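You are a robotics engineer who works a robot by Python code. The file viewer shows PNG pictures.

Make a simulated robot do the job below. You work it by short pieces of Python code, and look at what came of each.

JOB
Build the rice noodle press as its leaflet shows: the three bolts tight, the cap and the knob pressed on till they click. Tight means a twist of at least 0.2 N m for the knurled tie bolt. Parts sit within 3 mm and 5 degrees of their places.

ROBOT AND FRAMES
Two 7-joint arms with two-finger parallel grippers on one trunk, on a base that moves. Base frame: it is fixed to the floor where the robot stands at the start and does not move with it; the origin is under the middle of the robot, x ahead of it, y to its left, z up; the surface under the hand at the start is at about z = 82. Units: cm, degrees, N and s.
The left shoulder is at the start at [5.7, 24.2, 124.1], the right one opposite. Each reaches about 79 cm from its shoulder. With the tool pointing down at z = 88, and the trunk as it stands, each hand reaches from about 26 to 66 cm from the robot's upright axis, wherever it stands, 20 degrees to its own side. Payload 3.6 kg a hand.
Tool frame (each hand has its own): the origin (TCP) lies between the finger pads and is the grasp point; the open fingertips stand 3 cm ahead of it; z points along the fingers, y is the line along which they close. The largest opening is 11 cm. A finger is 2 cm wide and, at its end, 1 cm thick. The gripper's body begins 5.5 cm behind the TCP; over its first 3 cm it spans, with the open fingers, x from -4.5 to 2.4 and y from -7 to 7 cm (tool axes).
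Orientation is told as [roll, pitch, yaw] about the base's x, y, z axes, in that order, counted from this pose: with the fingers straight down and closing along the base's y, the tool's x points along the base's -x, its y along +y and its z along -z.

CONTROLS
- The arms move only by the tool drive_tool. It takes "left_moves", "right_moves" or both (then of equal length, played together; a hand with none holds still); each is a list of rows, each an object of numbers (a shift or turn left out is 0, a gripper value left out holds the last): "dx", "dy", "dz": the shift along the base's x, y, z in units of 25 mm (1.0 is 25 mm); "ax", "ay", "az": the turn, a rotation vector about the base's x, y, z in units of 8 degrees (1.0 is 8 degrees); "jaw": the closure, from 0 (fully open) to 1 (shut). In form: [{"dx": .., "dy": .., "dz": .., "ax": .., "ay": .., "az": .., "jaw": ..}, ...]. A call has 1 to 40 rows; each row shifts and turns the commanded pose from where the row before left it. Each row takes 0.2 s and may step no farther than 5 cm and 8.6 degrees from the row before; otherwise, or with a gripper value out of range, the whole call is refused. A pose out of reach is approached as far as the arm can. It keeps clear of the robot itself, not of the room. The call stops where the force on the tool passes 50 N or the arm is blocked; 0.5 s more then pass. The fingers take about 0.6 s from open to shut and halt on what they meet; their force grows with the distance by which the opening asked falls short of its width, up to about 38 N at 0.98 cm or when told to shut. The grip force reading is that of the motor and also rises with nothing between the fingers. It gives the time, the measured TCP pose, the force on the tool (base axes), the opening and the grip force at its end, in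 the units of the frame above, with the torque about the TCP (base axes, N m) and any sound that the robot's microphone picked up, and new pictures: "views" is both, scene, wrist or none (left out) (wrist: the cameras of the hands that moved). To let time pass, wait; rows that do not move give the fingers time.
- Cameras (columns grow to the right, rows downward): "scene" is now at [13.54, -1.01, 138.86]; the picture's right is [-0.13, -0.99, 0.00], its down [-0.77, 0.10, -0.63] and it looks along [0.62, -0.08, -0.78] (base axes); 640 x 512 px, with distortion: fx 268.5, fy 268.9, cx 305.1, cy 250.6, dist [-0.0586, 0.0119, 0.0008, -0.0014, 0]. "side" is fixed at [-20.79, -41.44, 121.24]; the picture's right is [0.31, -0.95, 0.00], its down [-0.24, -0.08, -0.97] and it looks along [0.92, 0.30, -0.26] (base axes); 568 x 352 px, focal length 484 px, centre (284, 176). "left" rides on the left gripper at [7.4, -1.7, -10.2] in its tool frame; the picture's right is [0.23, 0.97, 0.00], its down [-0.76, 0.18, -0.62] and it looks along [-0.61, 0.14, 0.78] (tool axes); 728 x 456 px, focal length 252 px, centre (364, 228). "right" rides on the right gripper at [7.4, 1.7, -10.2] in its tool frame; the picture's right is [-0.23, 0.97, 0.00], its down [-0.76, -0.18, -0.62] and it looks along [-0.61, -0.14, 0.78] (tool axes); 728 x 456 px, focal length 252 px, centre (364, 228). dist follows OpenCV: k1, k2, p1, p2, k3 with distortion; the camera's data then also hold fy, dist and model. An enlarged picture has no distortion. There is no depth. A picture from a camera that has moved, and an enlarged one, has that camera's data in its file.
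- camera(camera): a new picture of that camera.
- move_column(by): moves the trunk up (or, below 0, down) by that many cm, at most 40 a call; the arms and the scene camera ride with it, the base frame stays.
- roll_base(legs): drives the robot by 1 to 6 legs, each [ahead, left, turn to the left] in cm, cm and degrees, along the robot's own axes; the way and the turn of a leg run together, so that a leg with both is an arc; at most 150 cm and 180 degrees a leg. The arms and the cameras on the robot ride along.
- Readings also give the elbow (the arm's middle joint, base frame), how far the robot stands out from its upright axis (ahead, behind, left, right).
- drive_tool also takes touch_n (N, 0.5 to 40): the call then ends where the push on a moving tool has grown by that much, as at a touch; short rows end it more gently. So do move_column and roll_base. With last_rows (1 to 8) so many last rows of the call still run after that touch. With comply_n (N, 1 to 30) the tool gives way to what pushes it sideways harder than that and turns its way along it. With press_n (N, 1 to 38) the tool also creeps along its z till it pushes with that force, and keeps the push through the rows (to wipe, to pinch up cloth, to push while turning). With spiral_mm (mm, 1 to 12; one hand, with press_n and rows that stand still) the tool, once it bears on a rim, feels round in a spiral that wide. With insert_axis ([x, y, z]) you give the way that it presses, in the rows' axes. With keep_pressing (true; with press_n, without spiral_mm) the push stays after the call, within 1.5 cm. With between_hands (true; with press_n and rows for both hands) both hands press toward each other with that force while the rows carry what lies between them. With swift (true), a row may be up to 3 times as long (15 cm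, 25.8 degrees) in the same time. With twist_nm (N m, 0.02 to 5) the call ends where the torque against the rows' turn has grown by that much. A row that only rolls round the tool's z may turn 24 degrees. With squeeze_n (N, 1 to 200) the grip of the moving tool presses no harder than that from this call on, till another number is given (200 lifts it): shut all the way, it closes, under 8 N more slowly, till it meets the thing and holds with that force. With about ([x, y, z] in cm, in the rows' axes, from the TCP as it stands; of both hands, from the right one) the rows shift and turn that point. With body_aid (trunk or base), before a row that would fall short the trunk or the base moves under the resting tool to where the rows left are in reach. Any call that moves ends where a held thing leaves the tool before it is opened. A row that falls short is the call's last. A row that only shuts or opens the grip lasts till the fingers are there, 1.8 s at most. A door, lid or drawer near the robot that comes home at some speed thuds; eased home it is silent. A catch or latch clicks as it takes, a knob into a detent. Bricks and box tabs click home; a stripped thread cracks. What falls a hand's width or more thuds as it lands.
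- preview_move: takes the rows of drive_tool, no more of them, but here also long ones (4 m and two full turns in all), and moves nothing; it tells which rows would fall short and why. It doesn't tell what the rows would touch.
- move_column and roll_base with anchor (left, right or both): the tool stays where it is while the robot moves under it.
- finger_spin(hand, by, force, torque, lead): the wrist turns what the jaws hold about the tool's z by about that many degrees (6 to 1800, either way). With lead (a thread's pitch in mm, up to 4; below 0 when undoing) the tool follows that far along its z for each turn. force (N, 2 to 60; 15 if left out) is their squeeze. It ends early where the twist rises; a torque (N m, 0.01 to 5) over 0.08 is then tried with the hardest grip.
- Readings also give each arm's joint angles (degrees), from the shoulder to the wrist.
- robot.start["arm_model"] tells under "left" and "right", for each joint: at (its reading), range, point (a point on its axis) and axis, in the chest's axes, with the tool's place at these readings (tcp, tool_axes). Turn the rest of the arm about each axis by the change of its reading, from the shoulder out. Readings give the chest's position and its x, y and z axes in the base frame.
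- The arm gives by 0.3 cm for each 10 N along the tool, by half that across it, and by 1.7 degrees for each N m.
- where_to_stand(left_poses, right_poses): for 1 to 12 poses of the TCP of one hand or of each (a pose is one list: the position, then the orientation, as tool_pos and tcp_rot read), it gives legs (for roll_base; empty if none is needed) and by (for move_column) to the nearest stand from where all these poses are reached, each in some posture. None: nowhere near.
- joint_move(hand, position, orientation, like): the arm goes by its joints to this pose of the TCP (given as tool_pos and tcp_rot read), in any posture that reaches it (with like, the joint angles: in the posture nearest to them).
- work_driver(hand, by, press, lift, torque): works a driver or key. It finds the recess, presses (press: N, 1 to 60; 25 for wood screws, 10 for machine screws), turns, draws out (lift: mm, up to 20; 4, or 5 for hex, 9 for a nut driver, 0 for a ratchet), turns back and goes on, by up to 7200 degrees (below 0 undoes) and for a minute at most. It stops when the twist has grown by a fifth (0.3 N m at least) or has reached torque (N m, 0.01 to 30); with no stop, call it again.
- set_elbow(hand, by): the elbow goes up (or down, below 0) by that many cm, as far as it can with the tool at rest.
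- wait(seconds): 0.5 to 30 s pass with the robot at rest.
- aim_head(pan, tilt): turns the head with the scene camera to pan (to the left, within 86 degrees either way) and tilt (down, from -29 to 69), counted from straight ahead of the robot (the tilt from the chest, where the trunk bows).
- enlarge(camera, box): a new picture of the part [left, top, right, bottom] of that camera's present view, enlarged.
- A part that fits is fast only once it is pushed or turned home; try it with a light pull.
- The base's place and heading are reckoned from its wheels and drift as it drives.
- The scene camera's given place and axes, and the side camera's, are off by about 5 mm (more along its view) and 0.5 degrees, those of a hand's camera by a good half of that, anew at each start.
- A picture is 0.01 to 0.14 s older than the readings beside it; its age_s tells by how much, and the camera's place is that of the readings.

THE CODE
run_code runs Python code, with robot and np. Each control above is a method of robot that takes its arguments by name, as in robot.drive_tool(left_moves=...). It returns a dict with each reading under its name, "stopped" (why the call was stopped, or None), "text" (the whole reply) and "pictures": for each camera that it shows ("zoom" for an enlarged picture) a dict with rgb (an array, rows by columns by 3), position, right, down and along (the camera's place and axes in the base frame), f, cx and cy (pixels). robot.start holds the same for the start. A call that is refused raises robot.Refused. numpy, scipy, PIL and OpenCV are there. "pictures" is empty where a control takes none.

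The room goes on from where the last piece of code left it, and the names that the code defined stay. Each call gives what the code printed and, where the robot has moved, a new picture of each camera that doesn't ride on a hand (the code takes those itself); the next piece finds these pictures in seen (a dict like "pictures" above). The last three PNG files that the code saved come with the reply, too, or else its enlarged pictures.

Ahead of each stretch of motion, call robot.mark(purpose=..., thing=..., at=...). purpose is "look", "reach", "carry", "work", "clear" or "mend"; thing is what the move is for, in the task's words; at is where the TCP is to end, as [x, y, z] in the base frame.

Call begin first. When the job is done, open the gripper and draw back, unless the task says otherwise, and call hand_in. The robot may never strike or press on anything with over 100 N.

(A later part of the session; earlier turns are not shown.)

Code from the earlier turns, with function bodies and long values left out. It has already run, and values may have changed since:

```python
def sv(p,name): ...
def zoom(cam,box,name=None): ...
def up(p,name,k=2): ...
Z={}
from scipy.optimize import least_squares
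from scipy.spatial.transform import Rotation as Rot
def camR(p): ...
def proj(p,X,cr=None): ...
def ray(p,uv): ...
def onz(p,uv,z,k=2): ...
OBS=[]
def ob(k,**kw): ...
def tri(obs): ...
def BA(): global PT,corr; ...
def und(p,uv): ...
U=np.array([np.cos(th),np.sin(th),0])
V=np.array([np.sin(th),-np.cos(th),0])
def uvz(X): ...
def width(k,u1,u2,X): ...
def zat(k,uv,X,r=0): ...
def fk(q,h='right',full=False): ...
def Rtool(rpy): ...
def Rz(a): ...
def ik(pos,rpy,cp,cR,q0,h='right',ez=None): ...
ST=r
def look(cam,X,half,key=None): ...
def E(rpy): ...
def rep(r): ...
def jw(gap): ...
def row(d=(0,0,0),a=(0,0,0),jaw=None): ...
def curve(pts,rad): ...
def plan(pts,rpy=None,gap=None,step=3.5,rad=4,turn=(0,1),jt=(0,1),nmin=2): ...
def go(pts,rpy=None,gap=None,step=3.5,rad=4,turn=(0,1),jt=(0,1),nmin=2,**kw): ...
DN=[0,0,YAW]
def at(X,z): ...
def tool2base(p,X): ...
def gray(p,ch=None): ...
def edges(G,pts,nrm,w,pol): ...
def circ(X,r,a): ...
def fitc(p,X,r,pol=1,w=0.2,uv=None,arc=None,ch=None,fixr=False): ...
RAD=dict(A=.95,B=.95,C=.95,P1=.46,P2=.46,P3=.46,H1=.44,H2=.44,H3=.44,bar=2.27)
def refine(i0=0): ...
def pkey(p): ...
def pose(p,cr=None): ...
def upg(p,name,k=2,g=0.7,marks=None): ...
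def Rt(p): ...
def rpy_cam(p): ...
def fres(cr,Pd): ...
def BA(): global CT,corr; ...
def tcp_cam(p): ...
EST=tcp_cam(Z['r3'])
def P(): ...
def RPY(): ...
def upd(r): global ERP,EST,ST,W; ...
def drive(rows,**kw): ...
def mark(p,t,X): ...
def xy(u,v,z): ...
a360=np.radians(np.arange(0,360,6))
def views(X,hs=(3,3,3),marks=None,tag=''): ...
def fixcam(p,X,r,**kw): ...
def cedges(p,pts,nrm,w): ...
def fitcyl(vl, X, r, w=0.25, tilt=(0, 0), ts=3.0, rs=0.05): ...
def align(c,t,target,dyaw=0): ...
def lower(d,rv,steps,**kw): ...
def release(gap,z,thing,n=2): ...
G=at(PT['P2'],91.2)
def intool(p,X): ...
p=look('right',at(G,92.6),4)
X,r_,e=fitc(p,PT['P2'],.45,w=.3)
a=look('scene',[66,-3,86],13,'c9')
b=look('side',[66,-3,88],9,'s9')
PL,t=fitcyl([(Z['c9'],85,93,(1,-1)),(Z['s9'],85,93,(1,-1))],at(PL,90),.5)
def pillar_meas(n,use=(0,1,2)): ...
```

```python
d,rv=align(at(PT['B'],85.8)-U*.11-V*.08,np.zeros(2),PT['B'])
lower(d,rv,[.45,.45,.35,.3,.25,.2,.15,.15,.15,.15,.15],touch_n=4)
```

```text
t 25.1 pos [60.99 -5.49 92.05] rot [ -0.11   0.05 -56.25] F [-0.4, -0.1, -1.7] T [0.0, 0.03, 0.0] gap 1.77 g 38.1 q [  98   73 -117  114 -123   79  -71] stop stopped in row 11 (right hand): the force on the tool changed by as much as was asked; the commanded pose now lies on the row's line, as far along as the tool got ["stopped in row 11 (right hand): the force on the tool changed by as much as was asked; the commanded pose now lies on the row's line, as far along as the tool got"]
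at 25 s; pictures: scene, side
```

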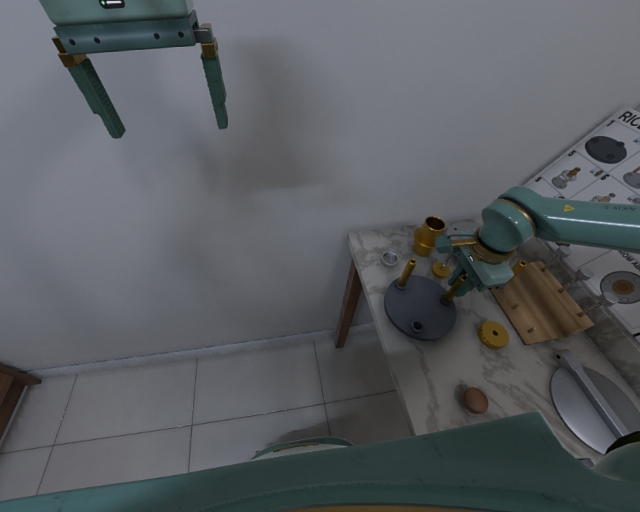

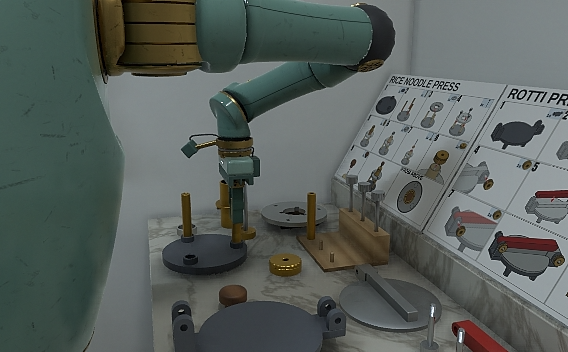

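```python
release(3.6,97.3,'second pillar')
p=look('side',at(PT['P1'],90),4); c,t=fitcyl([(p,85,91.5,(1,-1))],at(PT['P1'],90),.9)
G=at(PT['P1'],91.2); mark('reach','third pillar',G)
go([at(PT['B'],100)+V*1.5,at(G,100),G],DN,rad=3)
p=look('right',at(G,92.6),4); X,r_,e=fitc(p,PT['P1'],.45,w=.3); print(intool(p,X),r_,e,X-PT['P1'])
upg(p,'a.png',1,marks=[circ(X,r_,a360)])
```

```text
t 26.6 pos [60.97 -5.57 97.35] rot [ -0.02   0.12 -56.22] F [-0.3, 0.7, 0.0] T [0.03, 0.03, 0.02] gap 3.56 g 0.1 q [ 104   76 -114  118 -122   89  -76] stop None []
cyl off u,v -0.307 -0.117 tilt u,v -0.45 -0.06 r 0.89 [(33, 0.001), (32, 0.001)]
t 29.0 pos [ 71.65 -17.84  91.21] rot [ -0.18  -0.   -56.24] F [0.0, -0.7, -0.7] T [0.0, 0.01, 0.01] gap 3.56 g 0.1 q [  98   78 -118   86 -108   75 -105] stop None []
[ 0.02 -0.07 -1.46] 0.45781604259305964 0.004432703528956944 [-0.06 -0.03  0.  ]
at 29 s; pictures: scene, side, a.png
```

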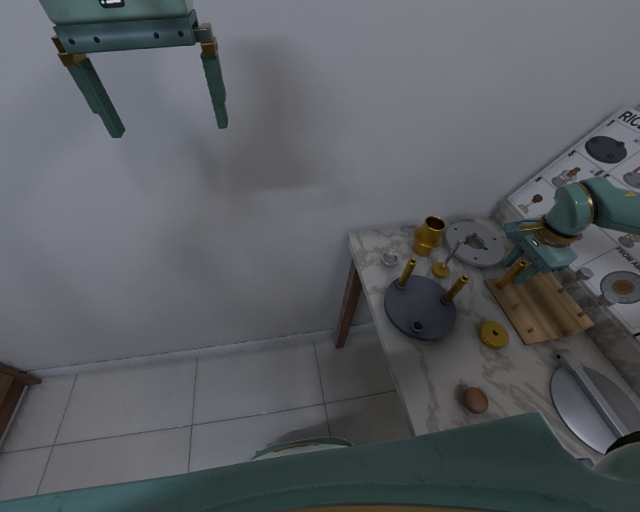

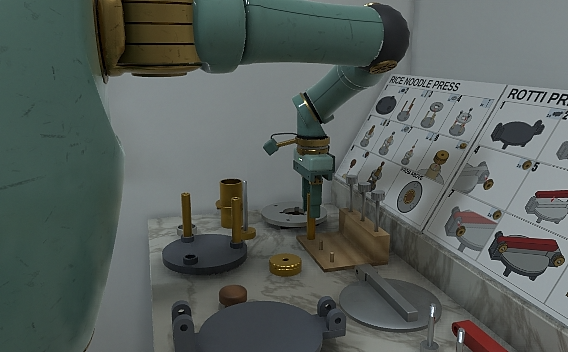

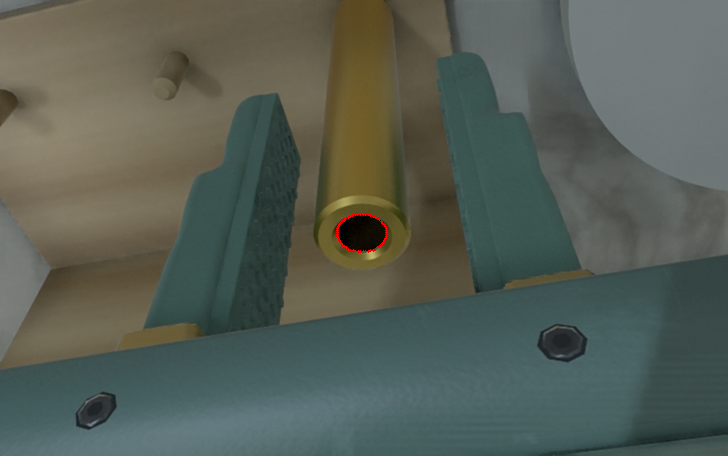

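```python
drive([row(jaw=1)])
mark('carry','third pillar',at(PT['C'],92.2))
go([at(P(),98),xy(40.5,42,98),at(PT['C'],98),at(PT['C'],94.5)],DN,rad=[3,6,3])
c,t=pillar_meas('C')
p=look('right',P()+[0,0,1.4],3); X,r_,e=fitc(p,tcp_cam(p)+[0,0,1.42],.45,w=.3); print(intool(p,X),r_,e)
```

```text
t 29.6 pos [ 71.66 -17.7   91.22] rot [ -0.1    0.12 -56.22] F [0.1, -0.7, 1.6] T [0.01, 0.06, -0.02] gap 1.76 g 38.1 q [  98   78 -118   86 -108   75 -105] stop None []
t 32.7 pos [51.51 -0.33 94.35] rot [  0.03  -0.01 -56.22] F [-0.4, -0.6, -0.8] T [-0.01, -0.03, 0.04] gap 1.76 g 37.6 q [  99   67 -117  132 -131   85  -48] stop None []
fix right [ 0.06 -0.15  0.  ] 0.95 0.009
fix scene [ 0.01 -0.02  0.  ] 0.95 0.005
cyl off u,v 0.033 0.103 tilt u,v 0.08 -0.21 r 0.893 [(40, -0.003), (40, -0.004), (40, 0.004), (40, 0.005)]
cyl off u,v 0.01 0.137 tilt u,v 0.24 -0.67 r 0.894 [(40, 0.011), (40, -0.014), (40, -0.025), (37, 0.025), (40, 0.02), (40, -0.019)]
[-0.04 -0.   -1.42] 0.45908857738799597 0.0034636488281918065
at 33 s; pictures: scene, side, a.png, b.png, c.png
```

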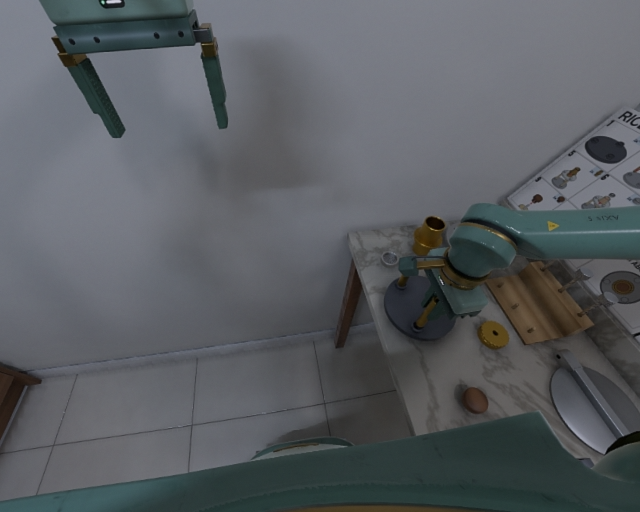

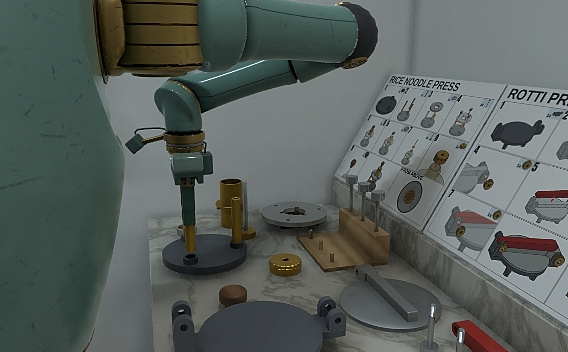

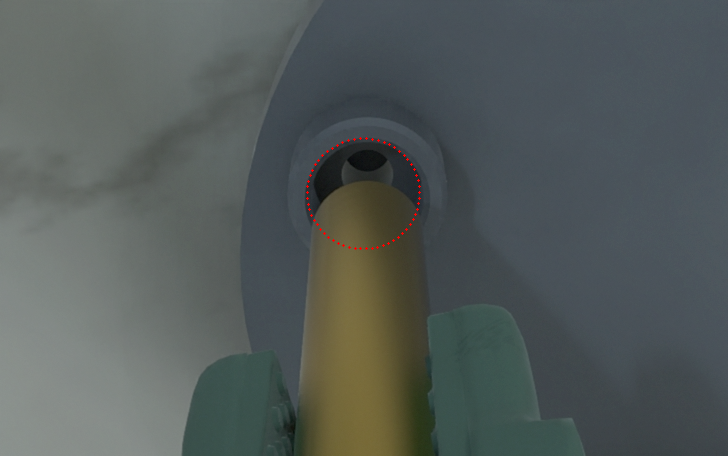

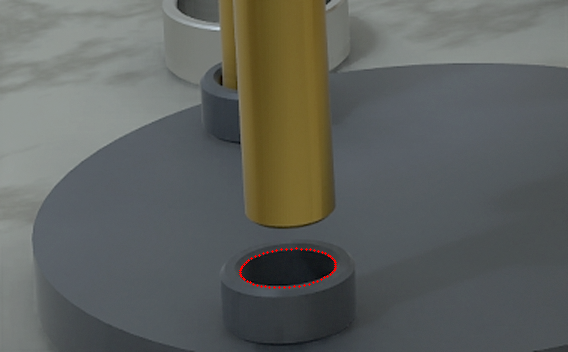

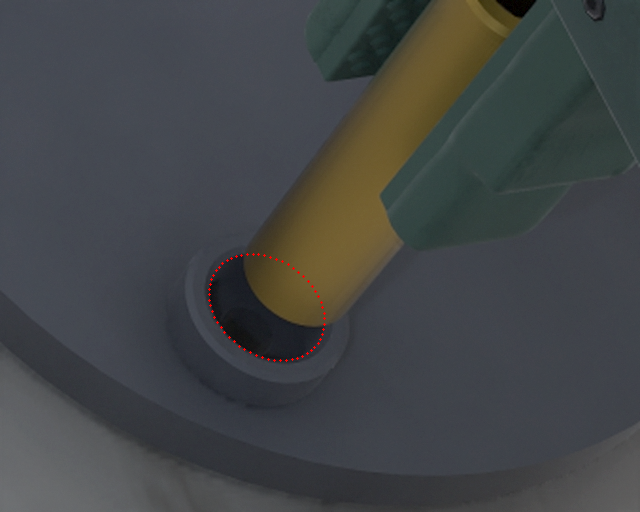

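```python
d,rv=align(at(PT['C'],85.8)+U*.01+V*.1,np.zeros(2),PT['C'])
lower(d,rv,[.45,.45,.35,.3,.25,.2,.15,.15,.15,.15,.15],touch_n=4)
PC=(PT['H1']+PT['H2']+PT['H3'])/3; print(PC,uvz(PC))
a=look('scene',PC,8,'c10'); upg(a,'a.png',1.5,marks=[circ(PT[n],.44,a360) for n in('H1','H2','H3')]+[circ(PC,7.78,a360),circ(PC,2.66,a360)])
b=look('side',PC,5.5,'s10'); upg(b,'b.png',2,g=.5,marks=[circ(PC,7.78,a360),circ(PC-[0,0,1],7.78,a360)])
```

```text
t 35.3 pos [51.46 -0.22 92.05] rot [  0.09  -0.03 -56.26] F [0.1, 0.6, -1.9] T [0.02, -0.02, 0.0] gap 1.76 g 38.0 q [  95   66 -118  130 -133   82  -46] stop stopped in row 10 (right hand): the force on the tool changed by as much as was asked; the commanded pose now lies on the row's line, as far along as the tool got ["stopped in row 10 (right hand): the force on the tool changed by as much as was asked; the commanded pose now lies on the row's line, as far along as the tool got"]
[ 83.15 -10.71  84.25] [63.14 55.16 84.25]
at 35 s; pictures: scene, side, a.png, b.png
```

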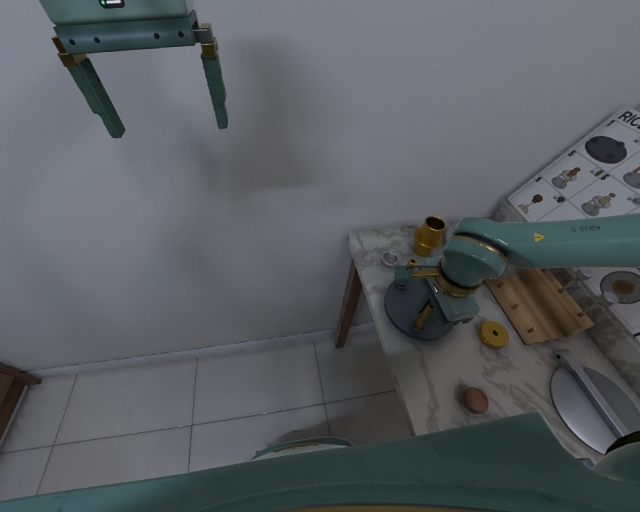

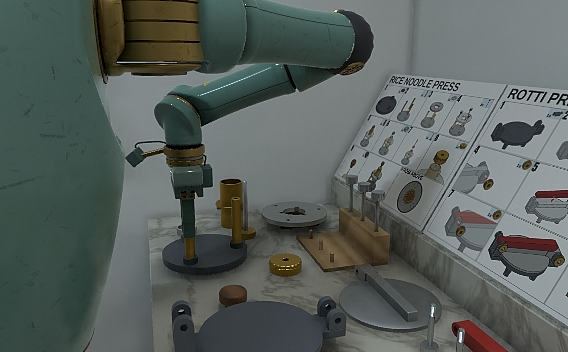

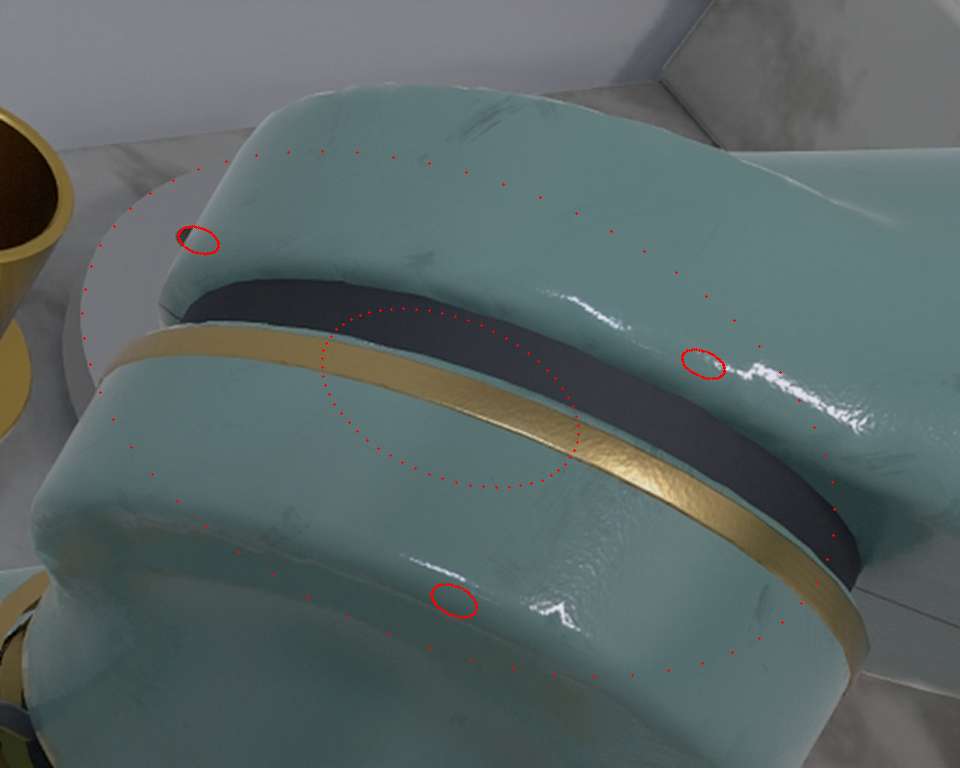

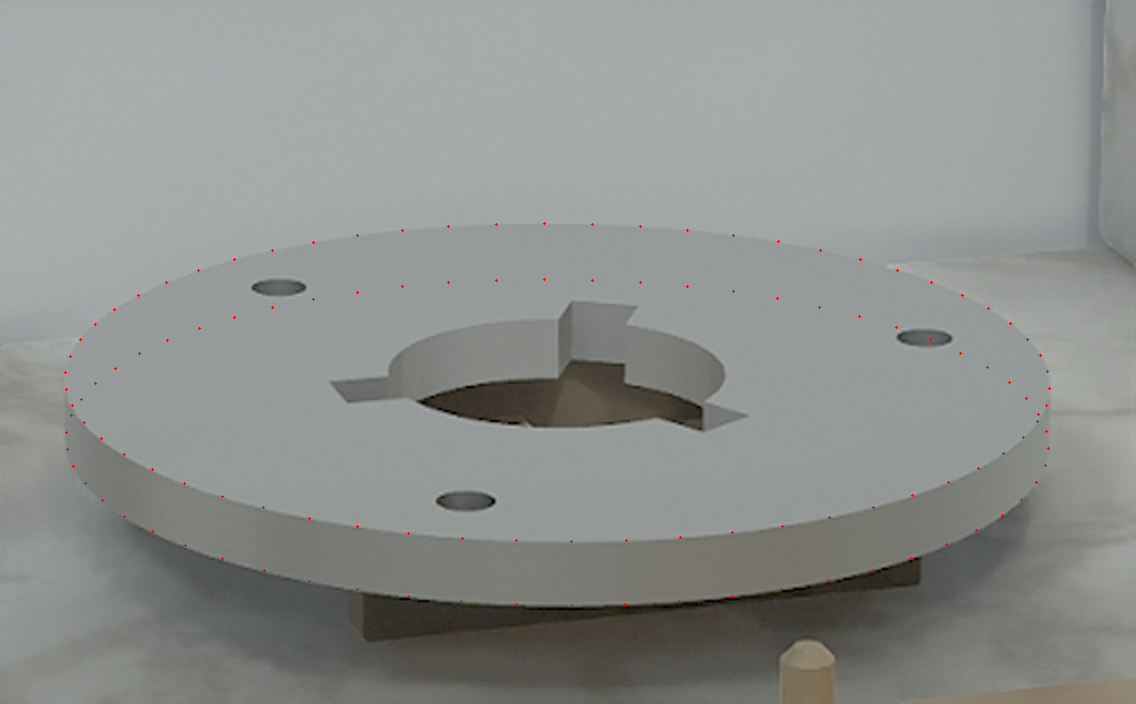

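```python
release(3.6,97.3,'third pillar')
def dirv(a): return np.array([np.cos(np.radians(a)),np.sin(np.radians(a)),0])
G=at(PC+dirv(196)*5.12,86.4); mark('reach','plate',G)
rows=plan([at(P(),101.5)+V*1.5,at(G,101.5),at(G,89.5)],[0,0,-74],gap=7.3,rad=[3,6],turn=(.08,.75),jt=(.15,.7))
print(robot.preview_move(right_moves=rows)['text'])
drive(rows)
a=look('right',PC+dirv(150)*2,9,'r7'); upg(a,'a.png',2,marks=[circ(PT[n],.44,a360) for n in('H1','H2','H3')]+[circ(PC,7.78,a360),circ(PC,2.66,a360)])
BC=(PT['A']+PT['B']+PT['C'])/3
b=look('scene',at(BC,91),9.5,'c11'); upg(b,'b.png',1.5,marks=[circ(at(PT[n],93.5),.45,a360) for n in 'ABC'])
s=look('side',at(BC,90),7.5,'s11'); upg(s,'c.png',1.5,marks=[circ(at(PT[n],93.5),.45,a360) for n in 'ABC'])
```

```text
t 36.6 pos [51.46 -0.13 97.38] rot [  0.08  -0.01 -56.22] F [-0.3, -0.2, 0.7] T [-0.01, -0.01, -0.01] gap 3.58 g 0.0 q [ 102   69 -114  134 -128   90  -51] stop None []
every row is in reach
t 40.0 pos [ 78.28 -12.2   89.46] rot [ -0.17  -0.09 -73.74] F [-0.3, 0.2, 0.2] T [-0.02, 0.01, 0.01] gap 7.34 g 0.1 q [  88   61 -111   63 -102   76  -94] stop None []
at 40 s; pictures: scene, side, a.png, b.png, c.png
```

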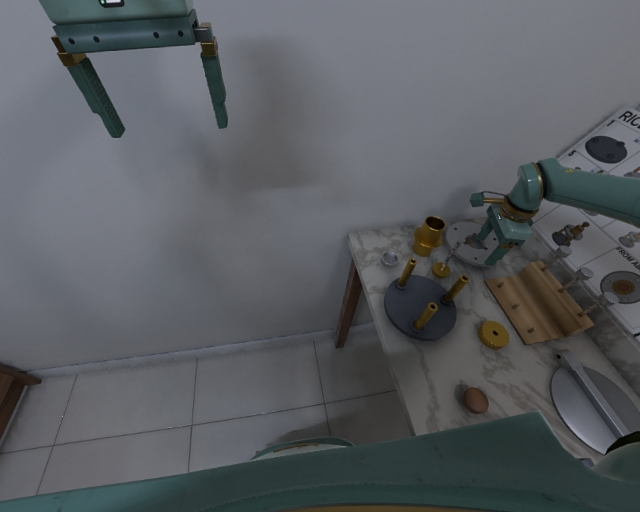

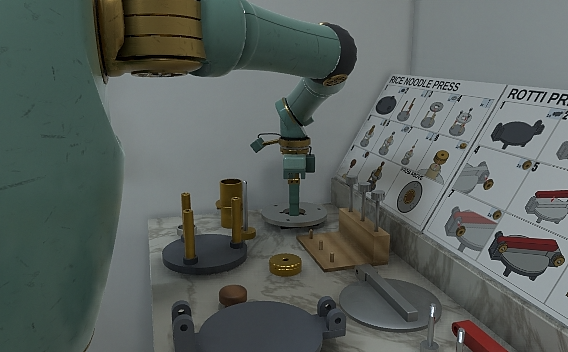

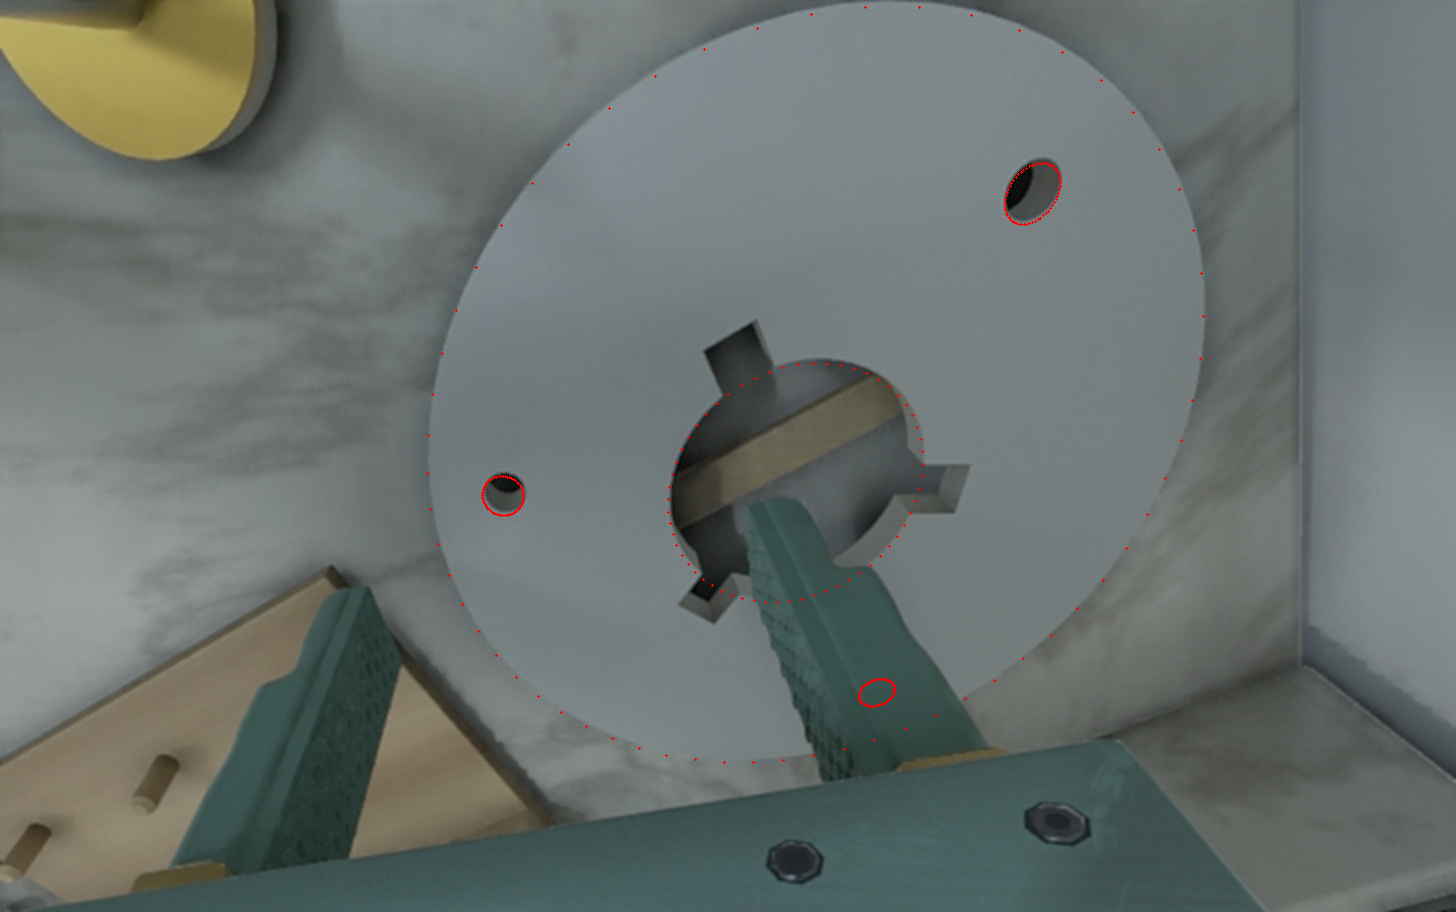

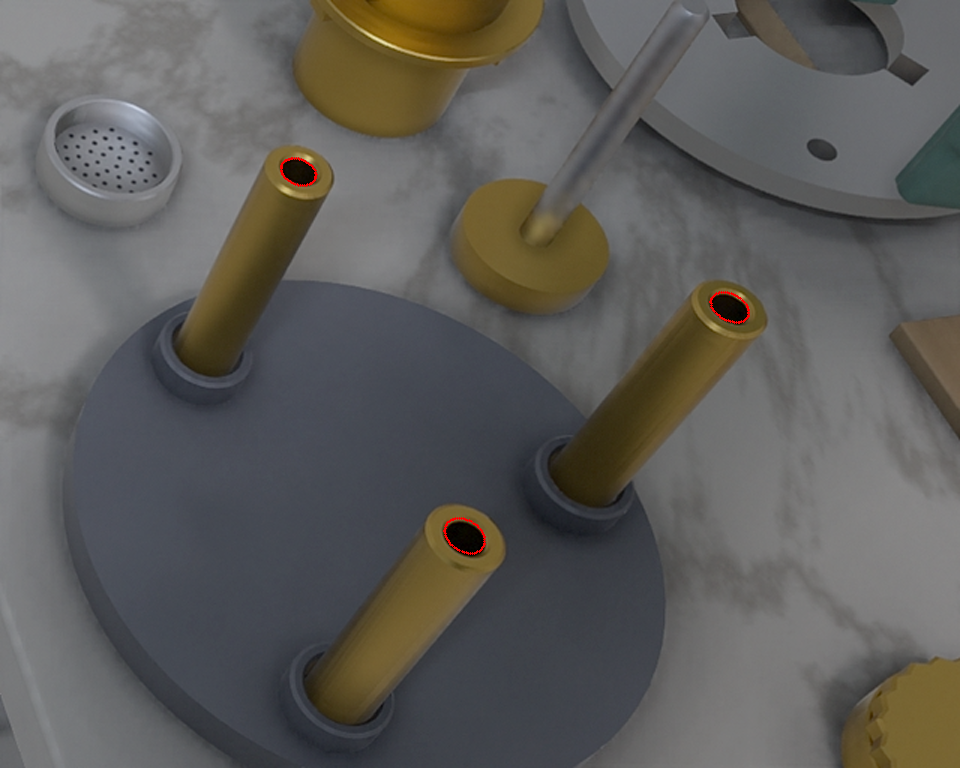

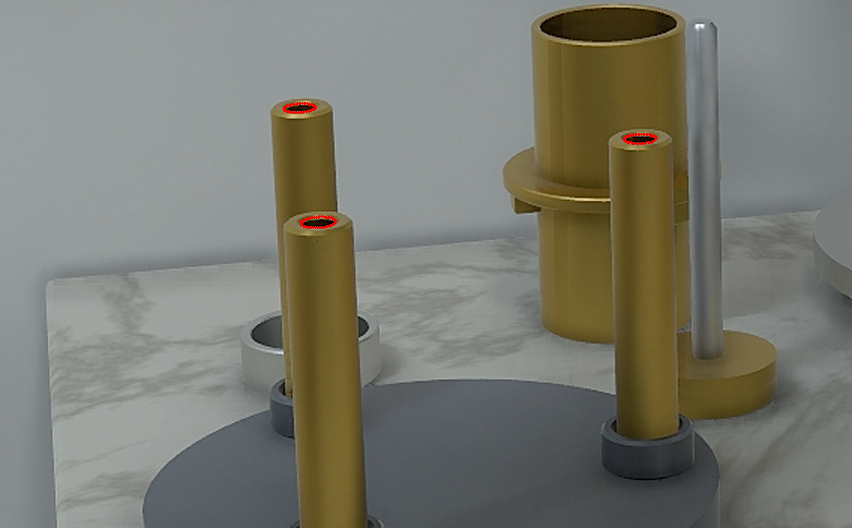

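```python
p=Z['r7']
for n in('H1','H3'):
    X,r_,e=fitc(p,PT[n],.45,w=.15); print(n,X-PT[n],r_,e); OBS.append(('r7',n,proj(p,X)))
X,r_,e=fitc(p,PC,7.78,pol=0,w=.2,arc=[(0,200)]); print(X-PC,r_,e)
for uv in[(677,473),(680,531),(876,374),(903,416)]:
    q=onz(p,uv,83.25); print(uvz(q-PC),(q-G)@Rtool([0,0,-74]))
for uv in[(703,351),(756,320),(971,464),(956,514),(679,604),(714,624)]:
    q=onz(p,uv,84.25)-X; print(np.linalg.norm(q).round(2),np.degrees(np.arctan2(q[1],q[0])).round(1))
for n in 'ABC':
    for k in('c11',):
        X,r_,e=fitc(Z[k],at(PT[n],93.5),.45,w=.15); print(n,k,uvz(X-at(PT[n],93.5)),r_,e)
for n,o in(('A',BC),('B',BC),('C',BC),('H1',PC),('H2',PC),('H3',PC)):
    q=PT[n]-o; print(n,np.linalg.norm(q).round(3),np.degrees(np.arctan2(q[1],q[0])).round(2))
```

```text
H1 [-0.02  0.06  0.  ] 0.4442894605563712 0.0033780176317330934
H3 [0.04 0.08 0.  ] 0.43754595975130006 0.0029901777949392916
[-0.   0.1  0. ] 7.753354164250038 0.0037697583205877905
[-2.01 -1.25 -1.  ] [0.58 2.82 3.15]
[-2.55  0.06 -1.  ] [-0.84  2.71  3.15]
[ 2.43 -1.1  -1.  ] [1.79 7.1  3.15]
[ 2.68  0.04 -1.  ] [0.78 7.68 3.15]
3.58 132.5
3.58 115.2
3.62 12.4
3.66 -5.2
3.56 -124.3
3.61 -107.5
A c11 [-0.    0.02  0.  ] 0.45561105085619114 0.006055527741469641
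B c11 [-0.05 -0.03  0.  ] 0.44949136794370276 0.004200266571458999
C c11 [-0.08 -0.03  0.  ] 0.45893611283906505 0.006031716735030834
A 6.197 61.38
B 6.196 -58.59
C 6.199 -178.61
H1 6.201 63.72
H2 6.201 -56.23
H3 6.206 -176.25
at 40 s; pictures: none, as the robot has not moved
```

```python
def fixP(p,X,r,**kw):
    global EST
    fixcam(p,X,r,**kw); EST=tcp_cam(p)
fixP(Z['r7'],PC,7.75,pol=0,w=.2,arc=[(0,200)]); print(EST)
G=at(PC+dirv(196)*5.1,86.36)
go([G],[0,0,-74],gap=6.4,step=.8,touch_n=4)
s=look('side',at(G,84.5),3,'s12'); upg(s,'b.png',1.5)
```

```text
fix right [ 0.  -0.1  0. ] 7.753 0.004
[ 78.29 -12.18  89.36]
t 41.9 pos [ 78.19 -12.07  86.53] rot [  0.08  -0.05 -74.14] F [-0.2, -0.4, -0.1] T [-0.01, -0.03, 0.0] gap 6.4 g 0.0 q [  84   58 -109   59 -100   72  -94] stop None []
at 42 s; pictures: scene, side, b.png
```

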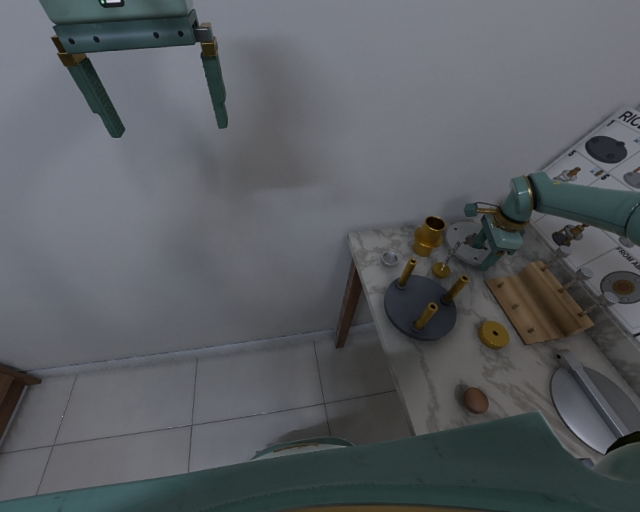

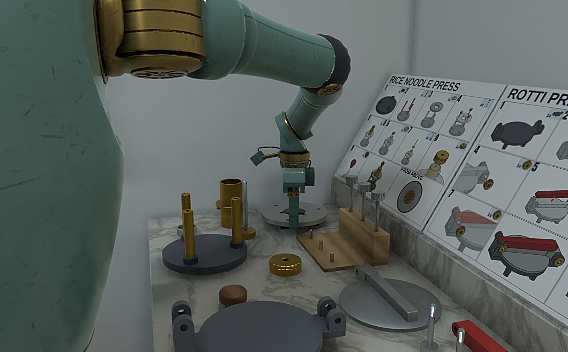

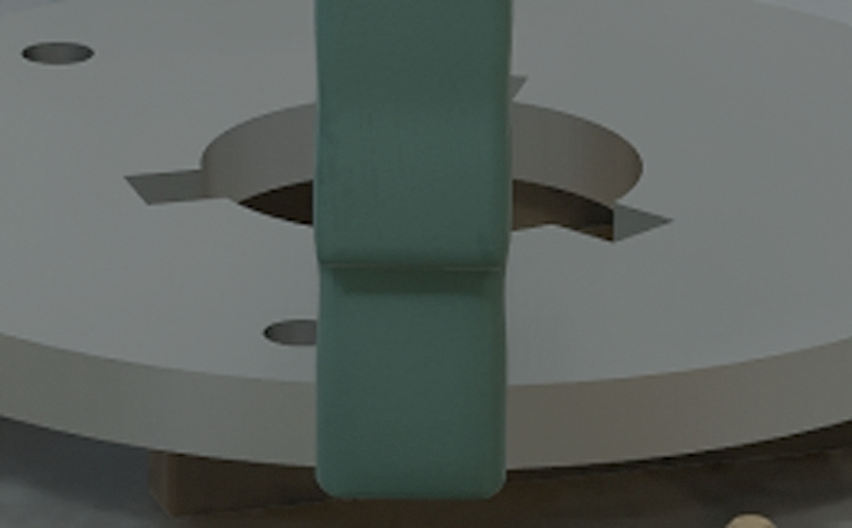

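```python
drive([row(jaw=1)])
look('right',PC+dirv(150)*2,9,'r8'); T8=P(); E8=RPY()
mark('carry','plate',at(BC+dirv(193.6)*5.1,96.7))
go([at(P(),101)],step=2.5)
a=look('right',at(PC+dirv(150)*2,98.8),9,'r9'); upg(a,'a.png',1.5)
s=look('side',at(PC,98.5),5.5,'s13'); upg(s,'b.png',1.5)
```

```text
t 42.8 pos [ 78.16 -12.09  86.53] rot [  0.03  -0.05 -74.16] F [0.7, 0.0, 0.4] T [-0.14, 0.08, 0.03] gap 5.22 g 37.9 q [  84   58 -109   60 -100   72  -94] stop None []
t 44.9 pos [ 78.22 -12.07 100.95] rot [ -0.12  -0.07 -74.2 ] F [0.4, 0.0, -3.6] T [-0.06, 0.21, 0.0] gap 5.22 g 38.4 q [ 106   66 -114   72 -109   93  -97] stop None []
at 45 s; pictures: scene, side, a.png, b.png
```

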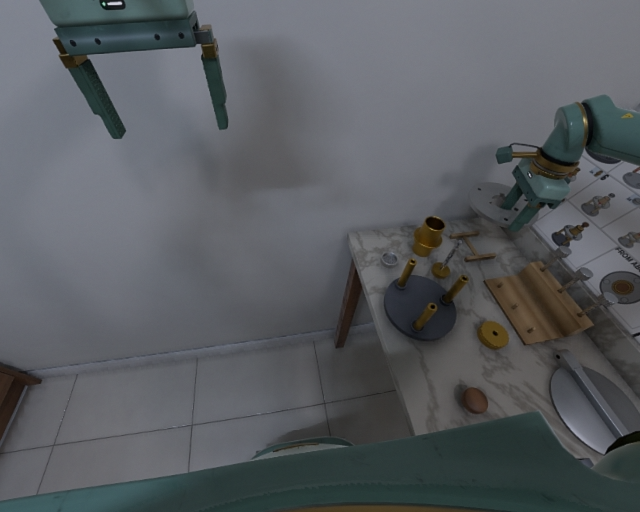

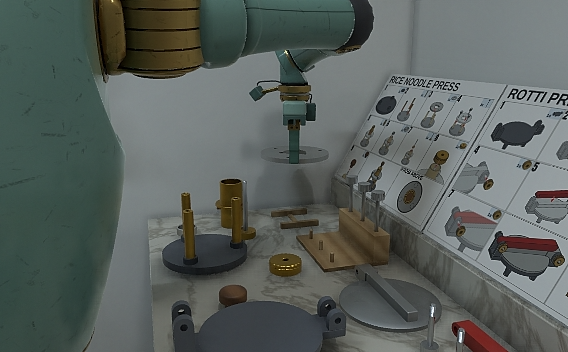

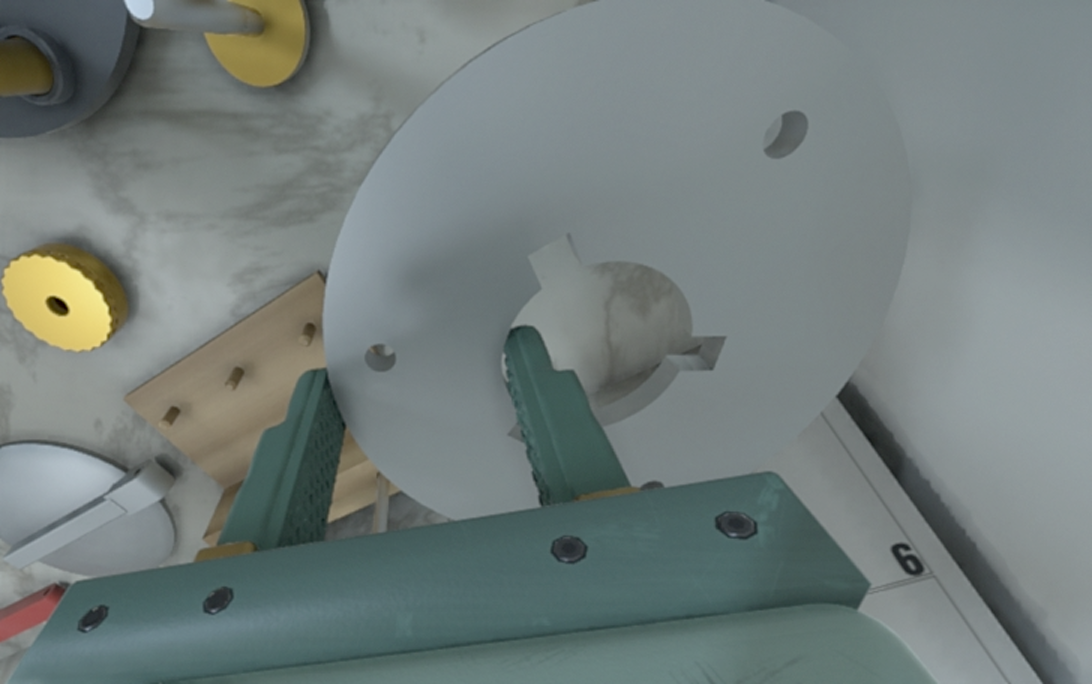

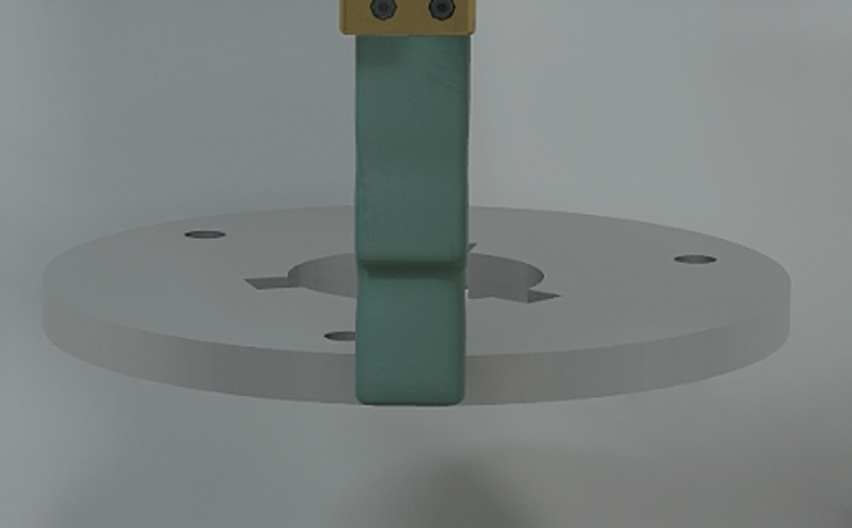

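```python
p=Z['r9']; zt=tcp_cam(p)[2]-2.17
h1=fitc(p,onz(p,(786,134),zt,1.5),.45,pol=0,w=.12)[0]; h3=fitc(p,onz(p,(381,357),zt,1.5),.45,pol=0,w=.12)[0]
print(np.linalg.norm(h1-h3),np.degrees(np.arctan2(*(h1-h3)[1::-1])),np.degrees(np.arctan2(*(PT['A']-PT['C'])[1::-1])),intool(p,h1),intool(p,h3))
dy=np.degrees(np.arctan2(*(PT['A']-PT['C'])[1::-1])-np.arctan2(*(h1-h3)[1::-1]))
G=at((PT['A']+PT['C'])/2+Rz(dy)@(tcp_cam(p)-(h1+h3)/2),97.5); print(dy,G)
go([at(G,101),G],[0,0,RPY()[2]+dy],step=3,rad=4)
PM=lambda c,a0,z:[circ(at(c+dirv(a0+120*i)*6.2,z),.45,a360[::2]) for i in range(3)]+[circ(at(c,z),7.76,a360),circ(at(c,z),2.66,a360)]
zt=P()[2]-2.17
upg(look('right',at(BC+dirv(150)*3,zt),11,'r10'),'a.png',1.5,marks=PM(BC,61.4,zt))
upg(look('side',at(BC,zt-1.5),5.6,'s14'),'b.png',2,marks=PM(BC,61.4,zt))
upg(look('scene',at(BC,zt-4),11,'c12'),'c.png',2,marks=PM(BC,61.4,zt)+[circ(at(BC,83.58),8.18,a360)])
```

```text
10.706648697117918 33.75690984834903 31.378817133068203 [4.59 9.29 2.14] [ 1.29 -0.9   2.17]
-2.3780927152808244 [52.72 -1.31 97.5 ]
t 47.8 pos [52.66 -1.34 97.5 ] rot [  0.45  -0.07 -76.66] F [-0.7, 0.1, -4.4] T [-0.04, 0.2, -0.01] gap 5.22 g 38.1 q [ 102   72 -114  133 -128   90  -34] stop None []
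at 48 s; pictures: scene, side, a.png, b.png, c.png
```

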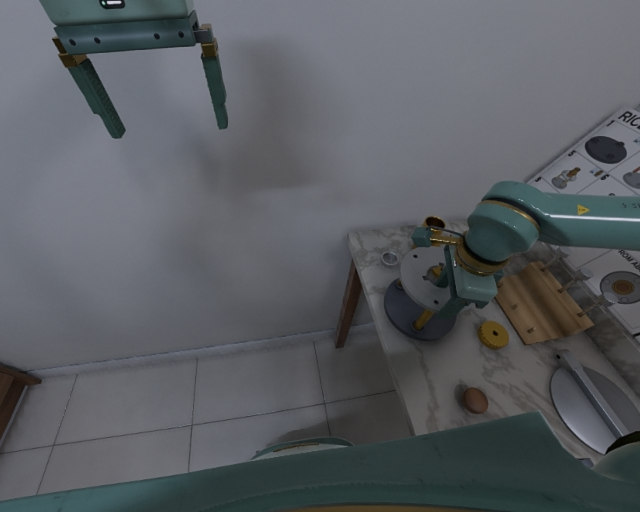

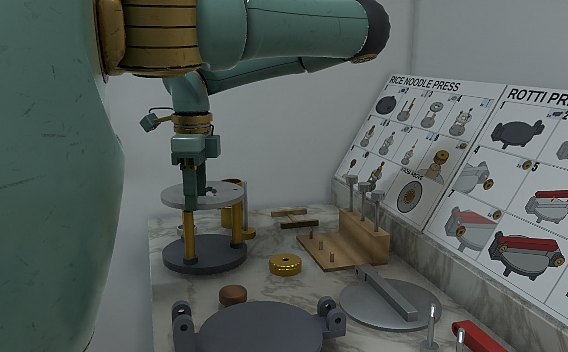

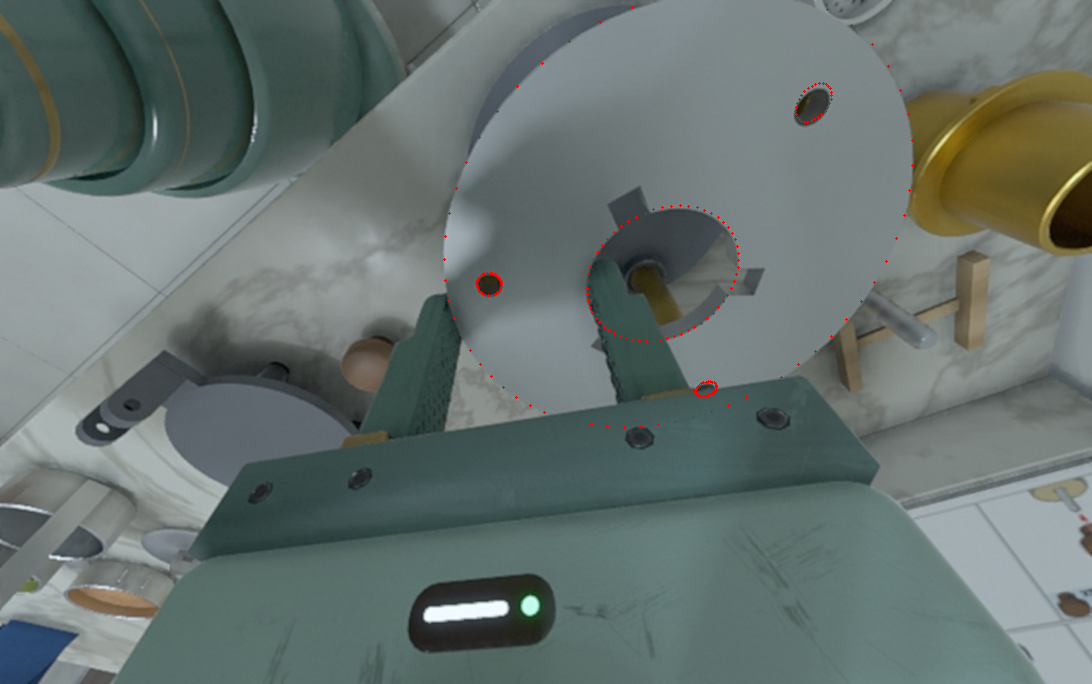

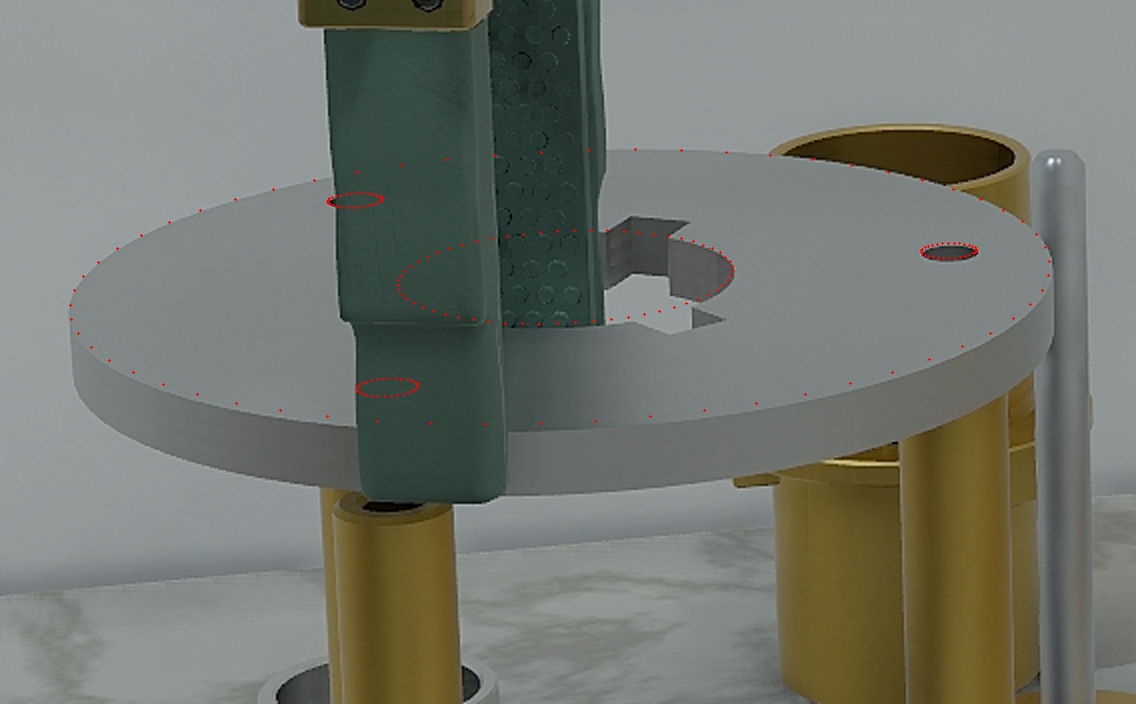

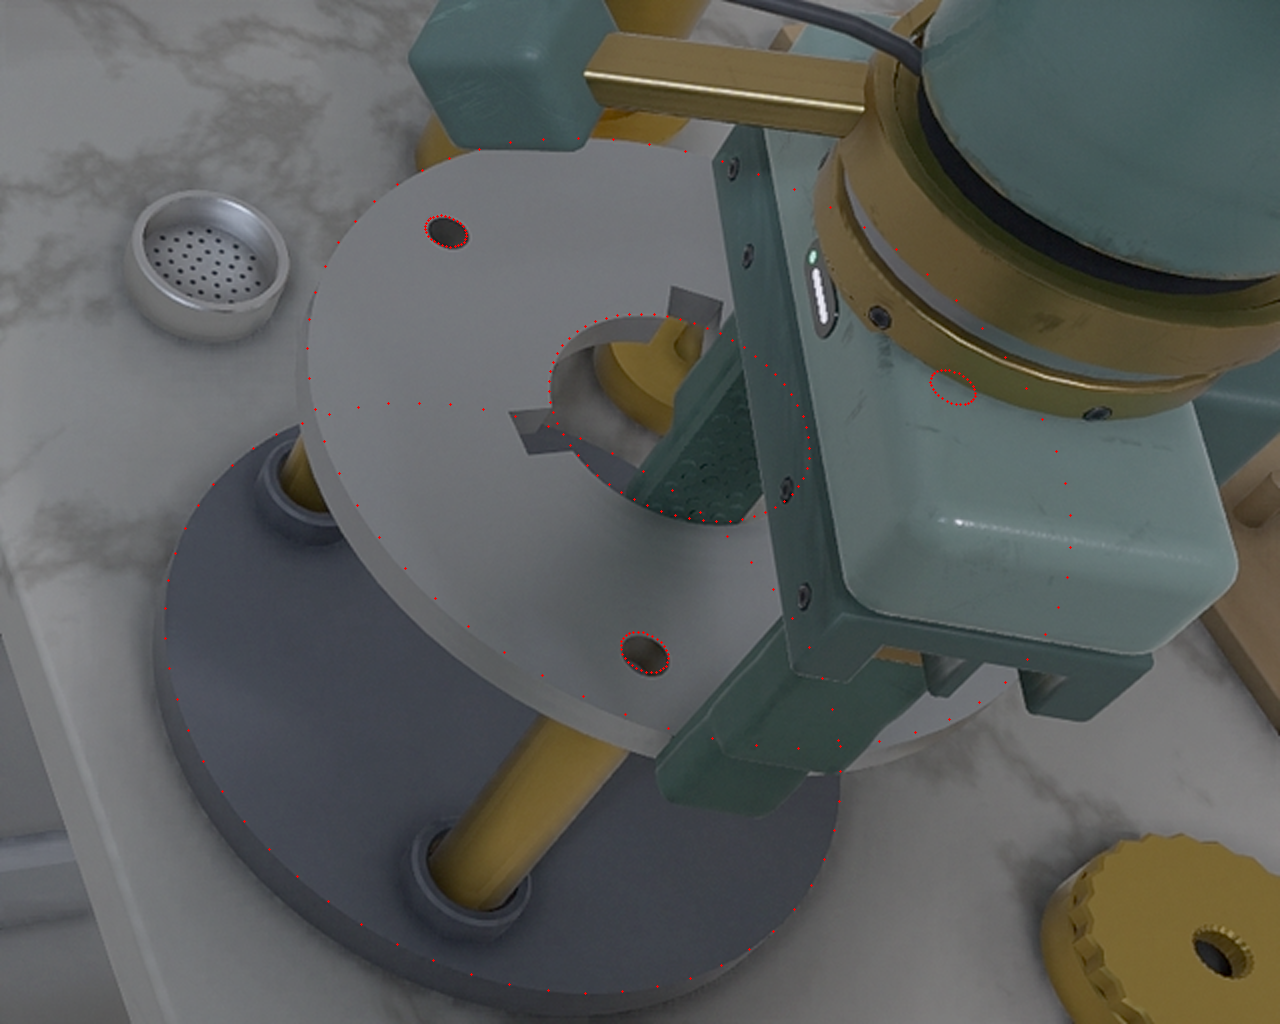

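```python
def fitpose(items,x0,free=(),w=.2,sig=(1,1,1,3,3,3)):
    # items: (picture, centre in part, radius, arcs); x: position, rotvec(deg) applied after yaw in x[5]
    x=np.r_[x0,np.zeros(3*len(free))].astype(float); xp=x.copy()
    def tf(x,p,Q):
        X=Q@(Rot.from_rotvec([x[3],x[4],0],degrees=True).as_matrix()@Rz(x[5])).T+x[:3]
        for i,f in enumerate(free):
            if f is p: X=X+x[6+3*i:9+3*i]
        return X
    for it in range(4):
        D=[]
        for p,c,r,arc in items:
            a=np.radians(np.concatenate([np.arange(u,v,2. if r>1 else 8.) for u,v in arc])); Q=circ(np.array(c,float),r,a)
            X=tf(x,p,Q); u=proj(p,X); t=proj(p,tf(x,p,circ(np.array(c,float),r,a+.01)))-u; n=np.c_[t[:,1],-t[:,0]]; n/=np.linalg.norm(n,axis=1)[:,None]
            o,R=pose(p); sc=p['f']/((X.mean(0)-o)@R[:,2]); e,ok=cedges(p,u,n,max(1.75,w*sc/(1+1.5*it)))
            D.append((p,Q[ok],e[ok],n[ok],sc))
        def res(x,split=False):
            out=[((proj(p,tf(x,p,Q))-e)*n).sum(1)/sc for p,Q,e,n,sc in D]
            return out if split else np.concatenate(out+[(x-xp)/np.r_[sig,[.2]*(3*len(free))]*.02])
        x=least_squares(res,x,loss='soft_l1' if it<2 else 'cauchy',f_scale=.012).x
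    print('fit',[(len(q),float(np.median(np.abs(q)).round(3))) for q in res(x,True) if len(q)])
    return x
X,r_,e=fitc(Z['c11'],at(BC,83.58),8.18,pol=0,w=.15,arc=[(-50,40),(90,170),(200,280)]); print(X-BC,r_,e)
X,r_,e=fitc(Z['c6'],at(BC,83.58),8.18,pol=0,w=.15,arc=[(-50,40),(90,170),(200,280)]); print(X-BC,r_,e)
RB=r_; XB=X
fixcam(Z['c12'],XB,RB,pol=0,w=.15,arc=[(80,265)],fixr=True)
hA,hB,hC=[dirv(a)*6.2 for a in(61.4,-58.6,181.4)]; O=(0,0,0); F=[(0,360)]
s,c,h=Z['s14'],Z['c12'],Z['r10']
it1=[(s,O,7.755,[(-150,20),(70,175)]),(s,(0,0,-1),7.755,[(125,175),(205,290)]),(s,hB,.445,F),(s,O,2.66,[(-90,-15)]),(c,O,7.755,[(60,190)]),(c,hA,.445,F),(c,hC,.445,F),(c,O,2.66,[(20,105),(140,215)])]
it2=[(h,O,7.755,[(0,185)]),(h,hA,.445,F),(h,hC,.445,F),(h,O,2.66,[(20,105)])]
for its,fr in((it1,()),(it1+it2,(h,))):
    x=fitpose(its,np.r_[at(BC,zt-.05),0,0,0],fr); print(uvz(x[:3]-at(BC,0)),x[3:])
for n in 'BC': fitcyl([(Z['s11'],86,93,(1,-1)),(Z['c11'],87,93,(1,-1))],at(PT[n],93.5),.9)
fitcyl([(Z['s11'],91,93,(1,-1)),(Z['c11'],87,93,(1,-1))],at(PT['A'],93.5),.9)
```

```text
[-0.    0.02 -1.1 ] 8.18530702250122 0.004722257612068681
[ 0.01  0.   -1.1 ] 8.192952063202771 0.004371007245797642
fix scene [ 0.01 -0.    0.  ] 8.193 0.005
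fit [(138, 0.011), (68, 0.01), (45, 0.005), (38, 0.003), (63, 0.016), (45, 0.01), (45, 0.017), (81, 0.004)]
[-0.05  0.01 95.29] [ 0.2  -0.52 -0.04]
fit [(138, 0.011), (68, 0.01), (45, 0.005), (38, 0.003), (63, 0.015), (45, 0.008), (45, 0.02), (81, 0.004), (78, 0.009), (45, 0.02), (45, 0.023), (43, 0.003)]
[-0.05  0.01 95.29] [ 0.2  -0.53 -0.08  0.   -0.03  0.07]
cyl off u,v -0.033 -0.015 tilt u,v -0.24 -0.29 r 0.89 [(40, 0.015), (40, 0.018), (40, -0.005), (40, -0.004)]
cyl off u,v -0.087 -0.016 tilt u,v -0.27 -0.0 r 0.895 [(40, 0.011), (40, 0.004), (40, -0.004), (40, -0.004)]
cyl off u,v 0.036 0.053 tilt u,v -0.25 -0.13 r 0.892 [(40, -0.001), (40, -0.001), (40, 0.003), (40, 0.002)]
at 48 s; pictures: none, as the robot has not moved
```

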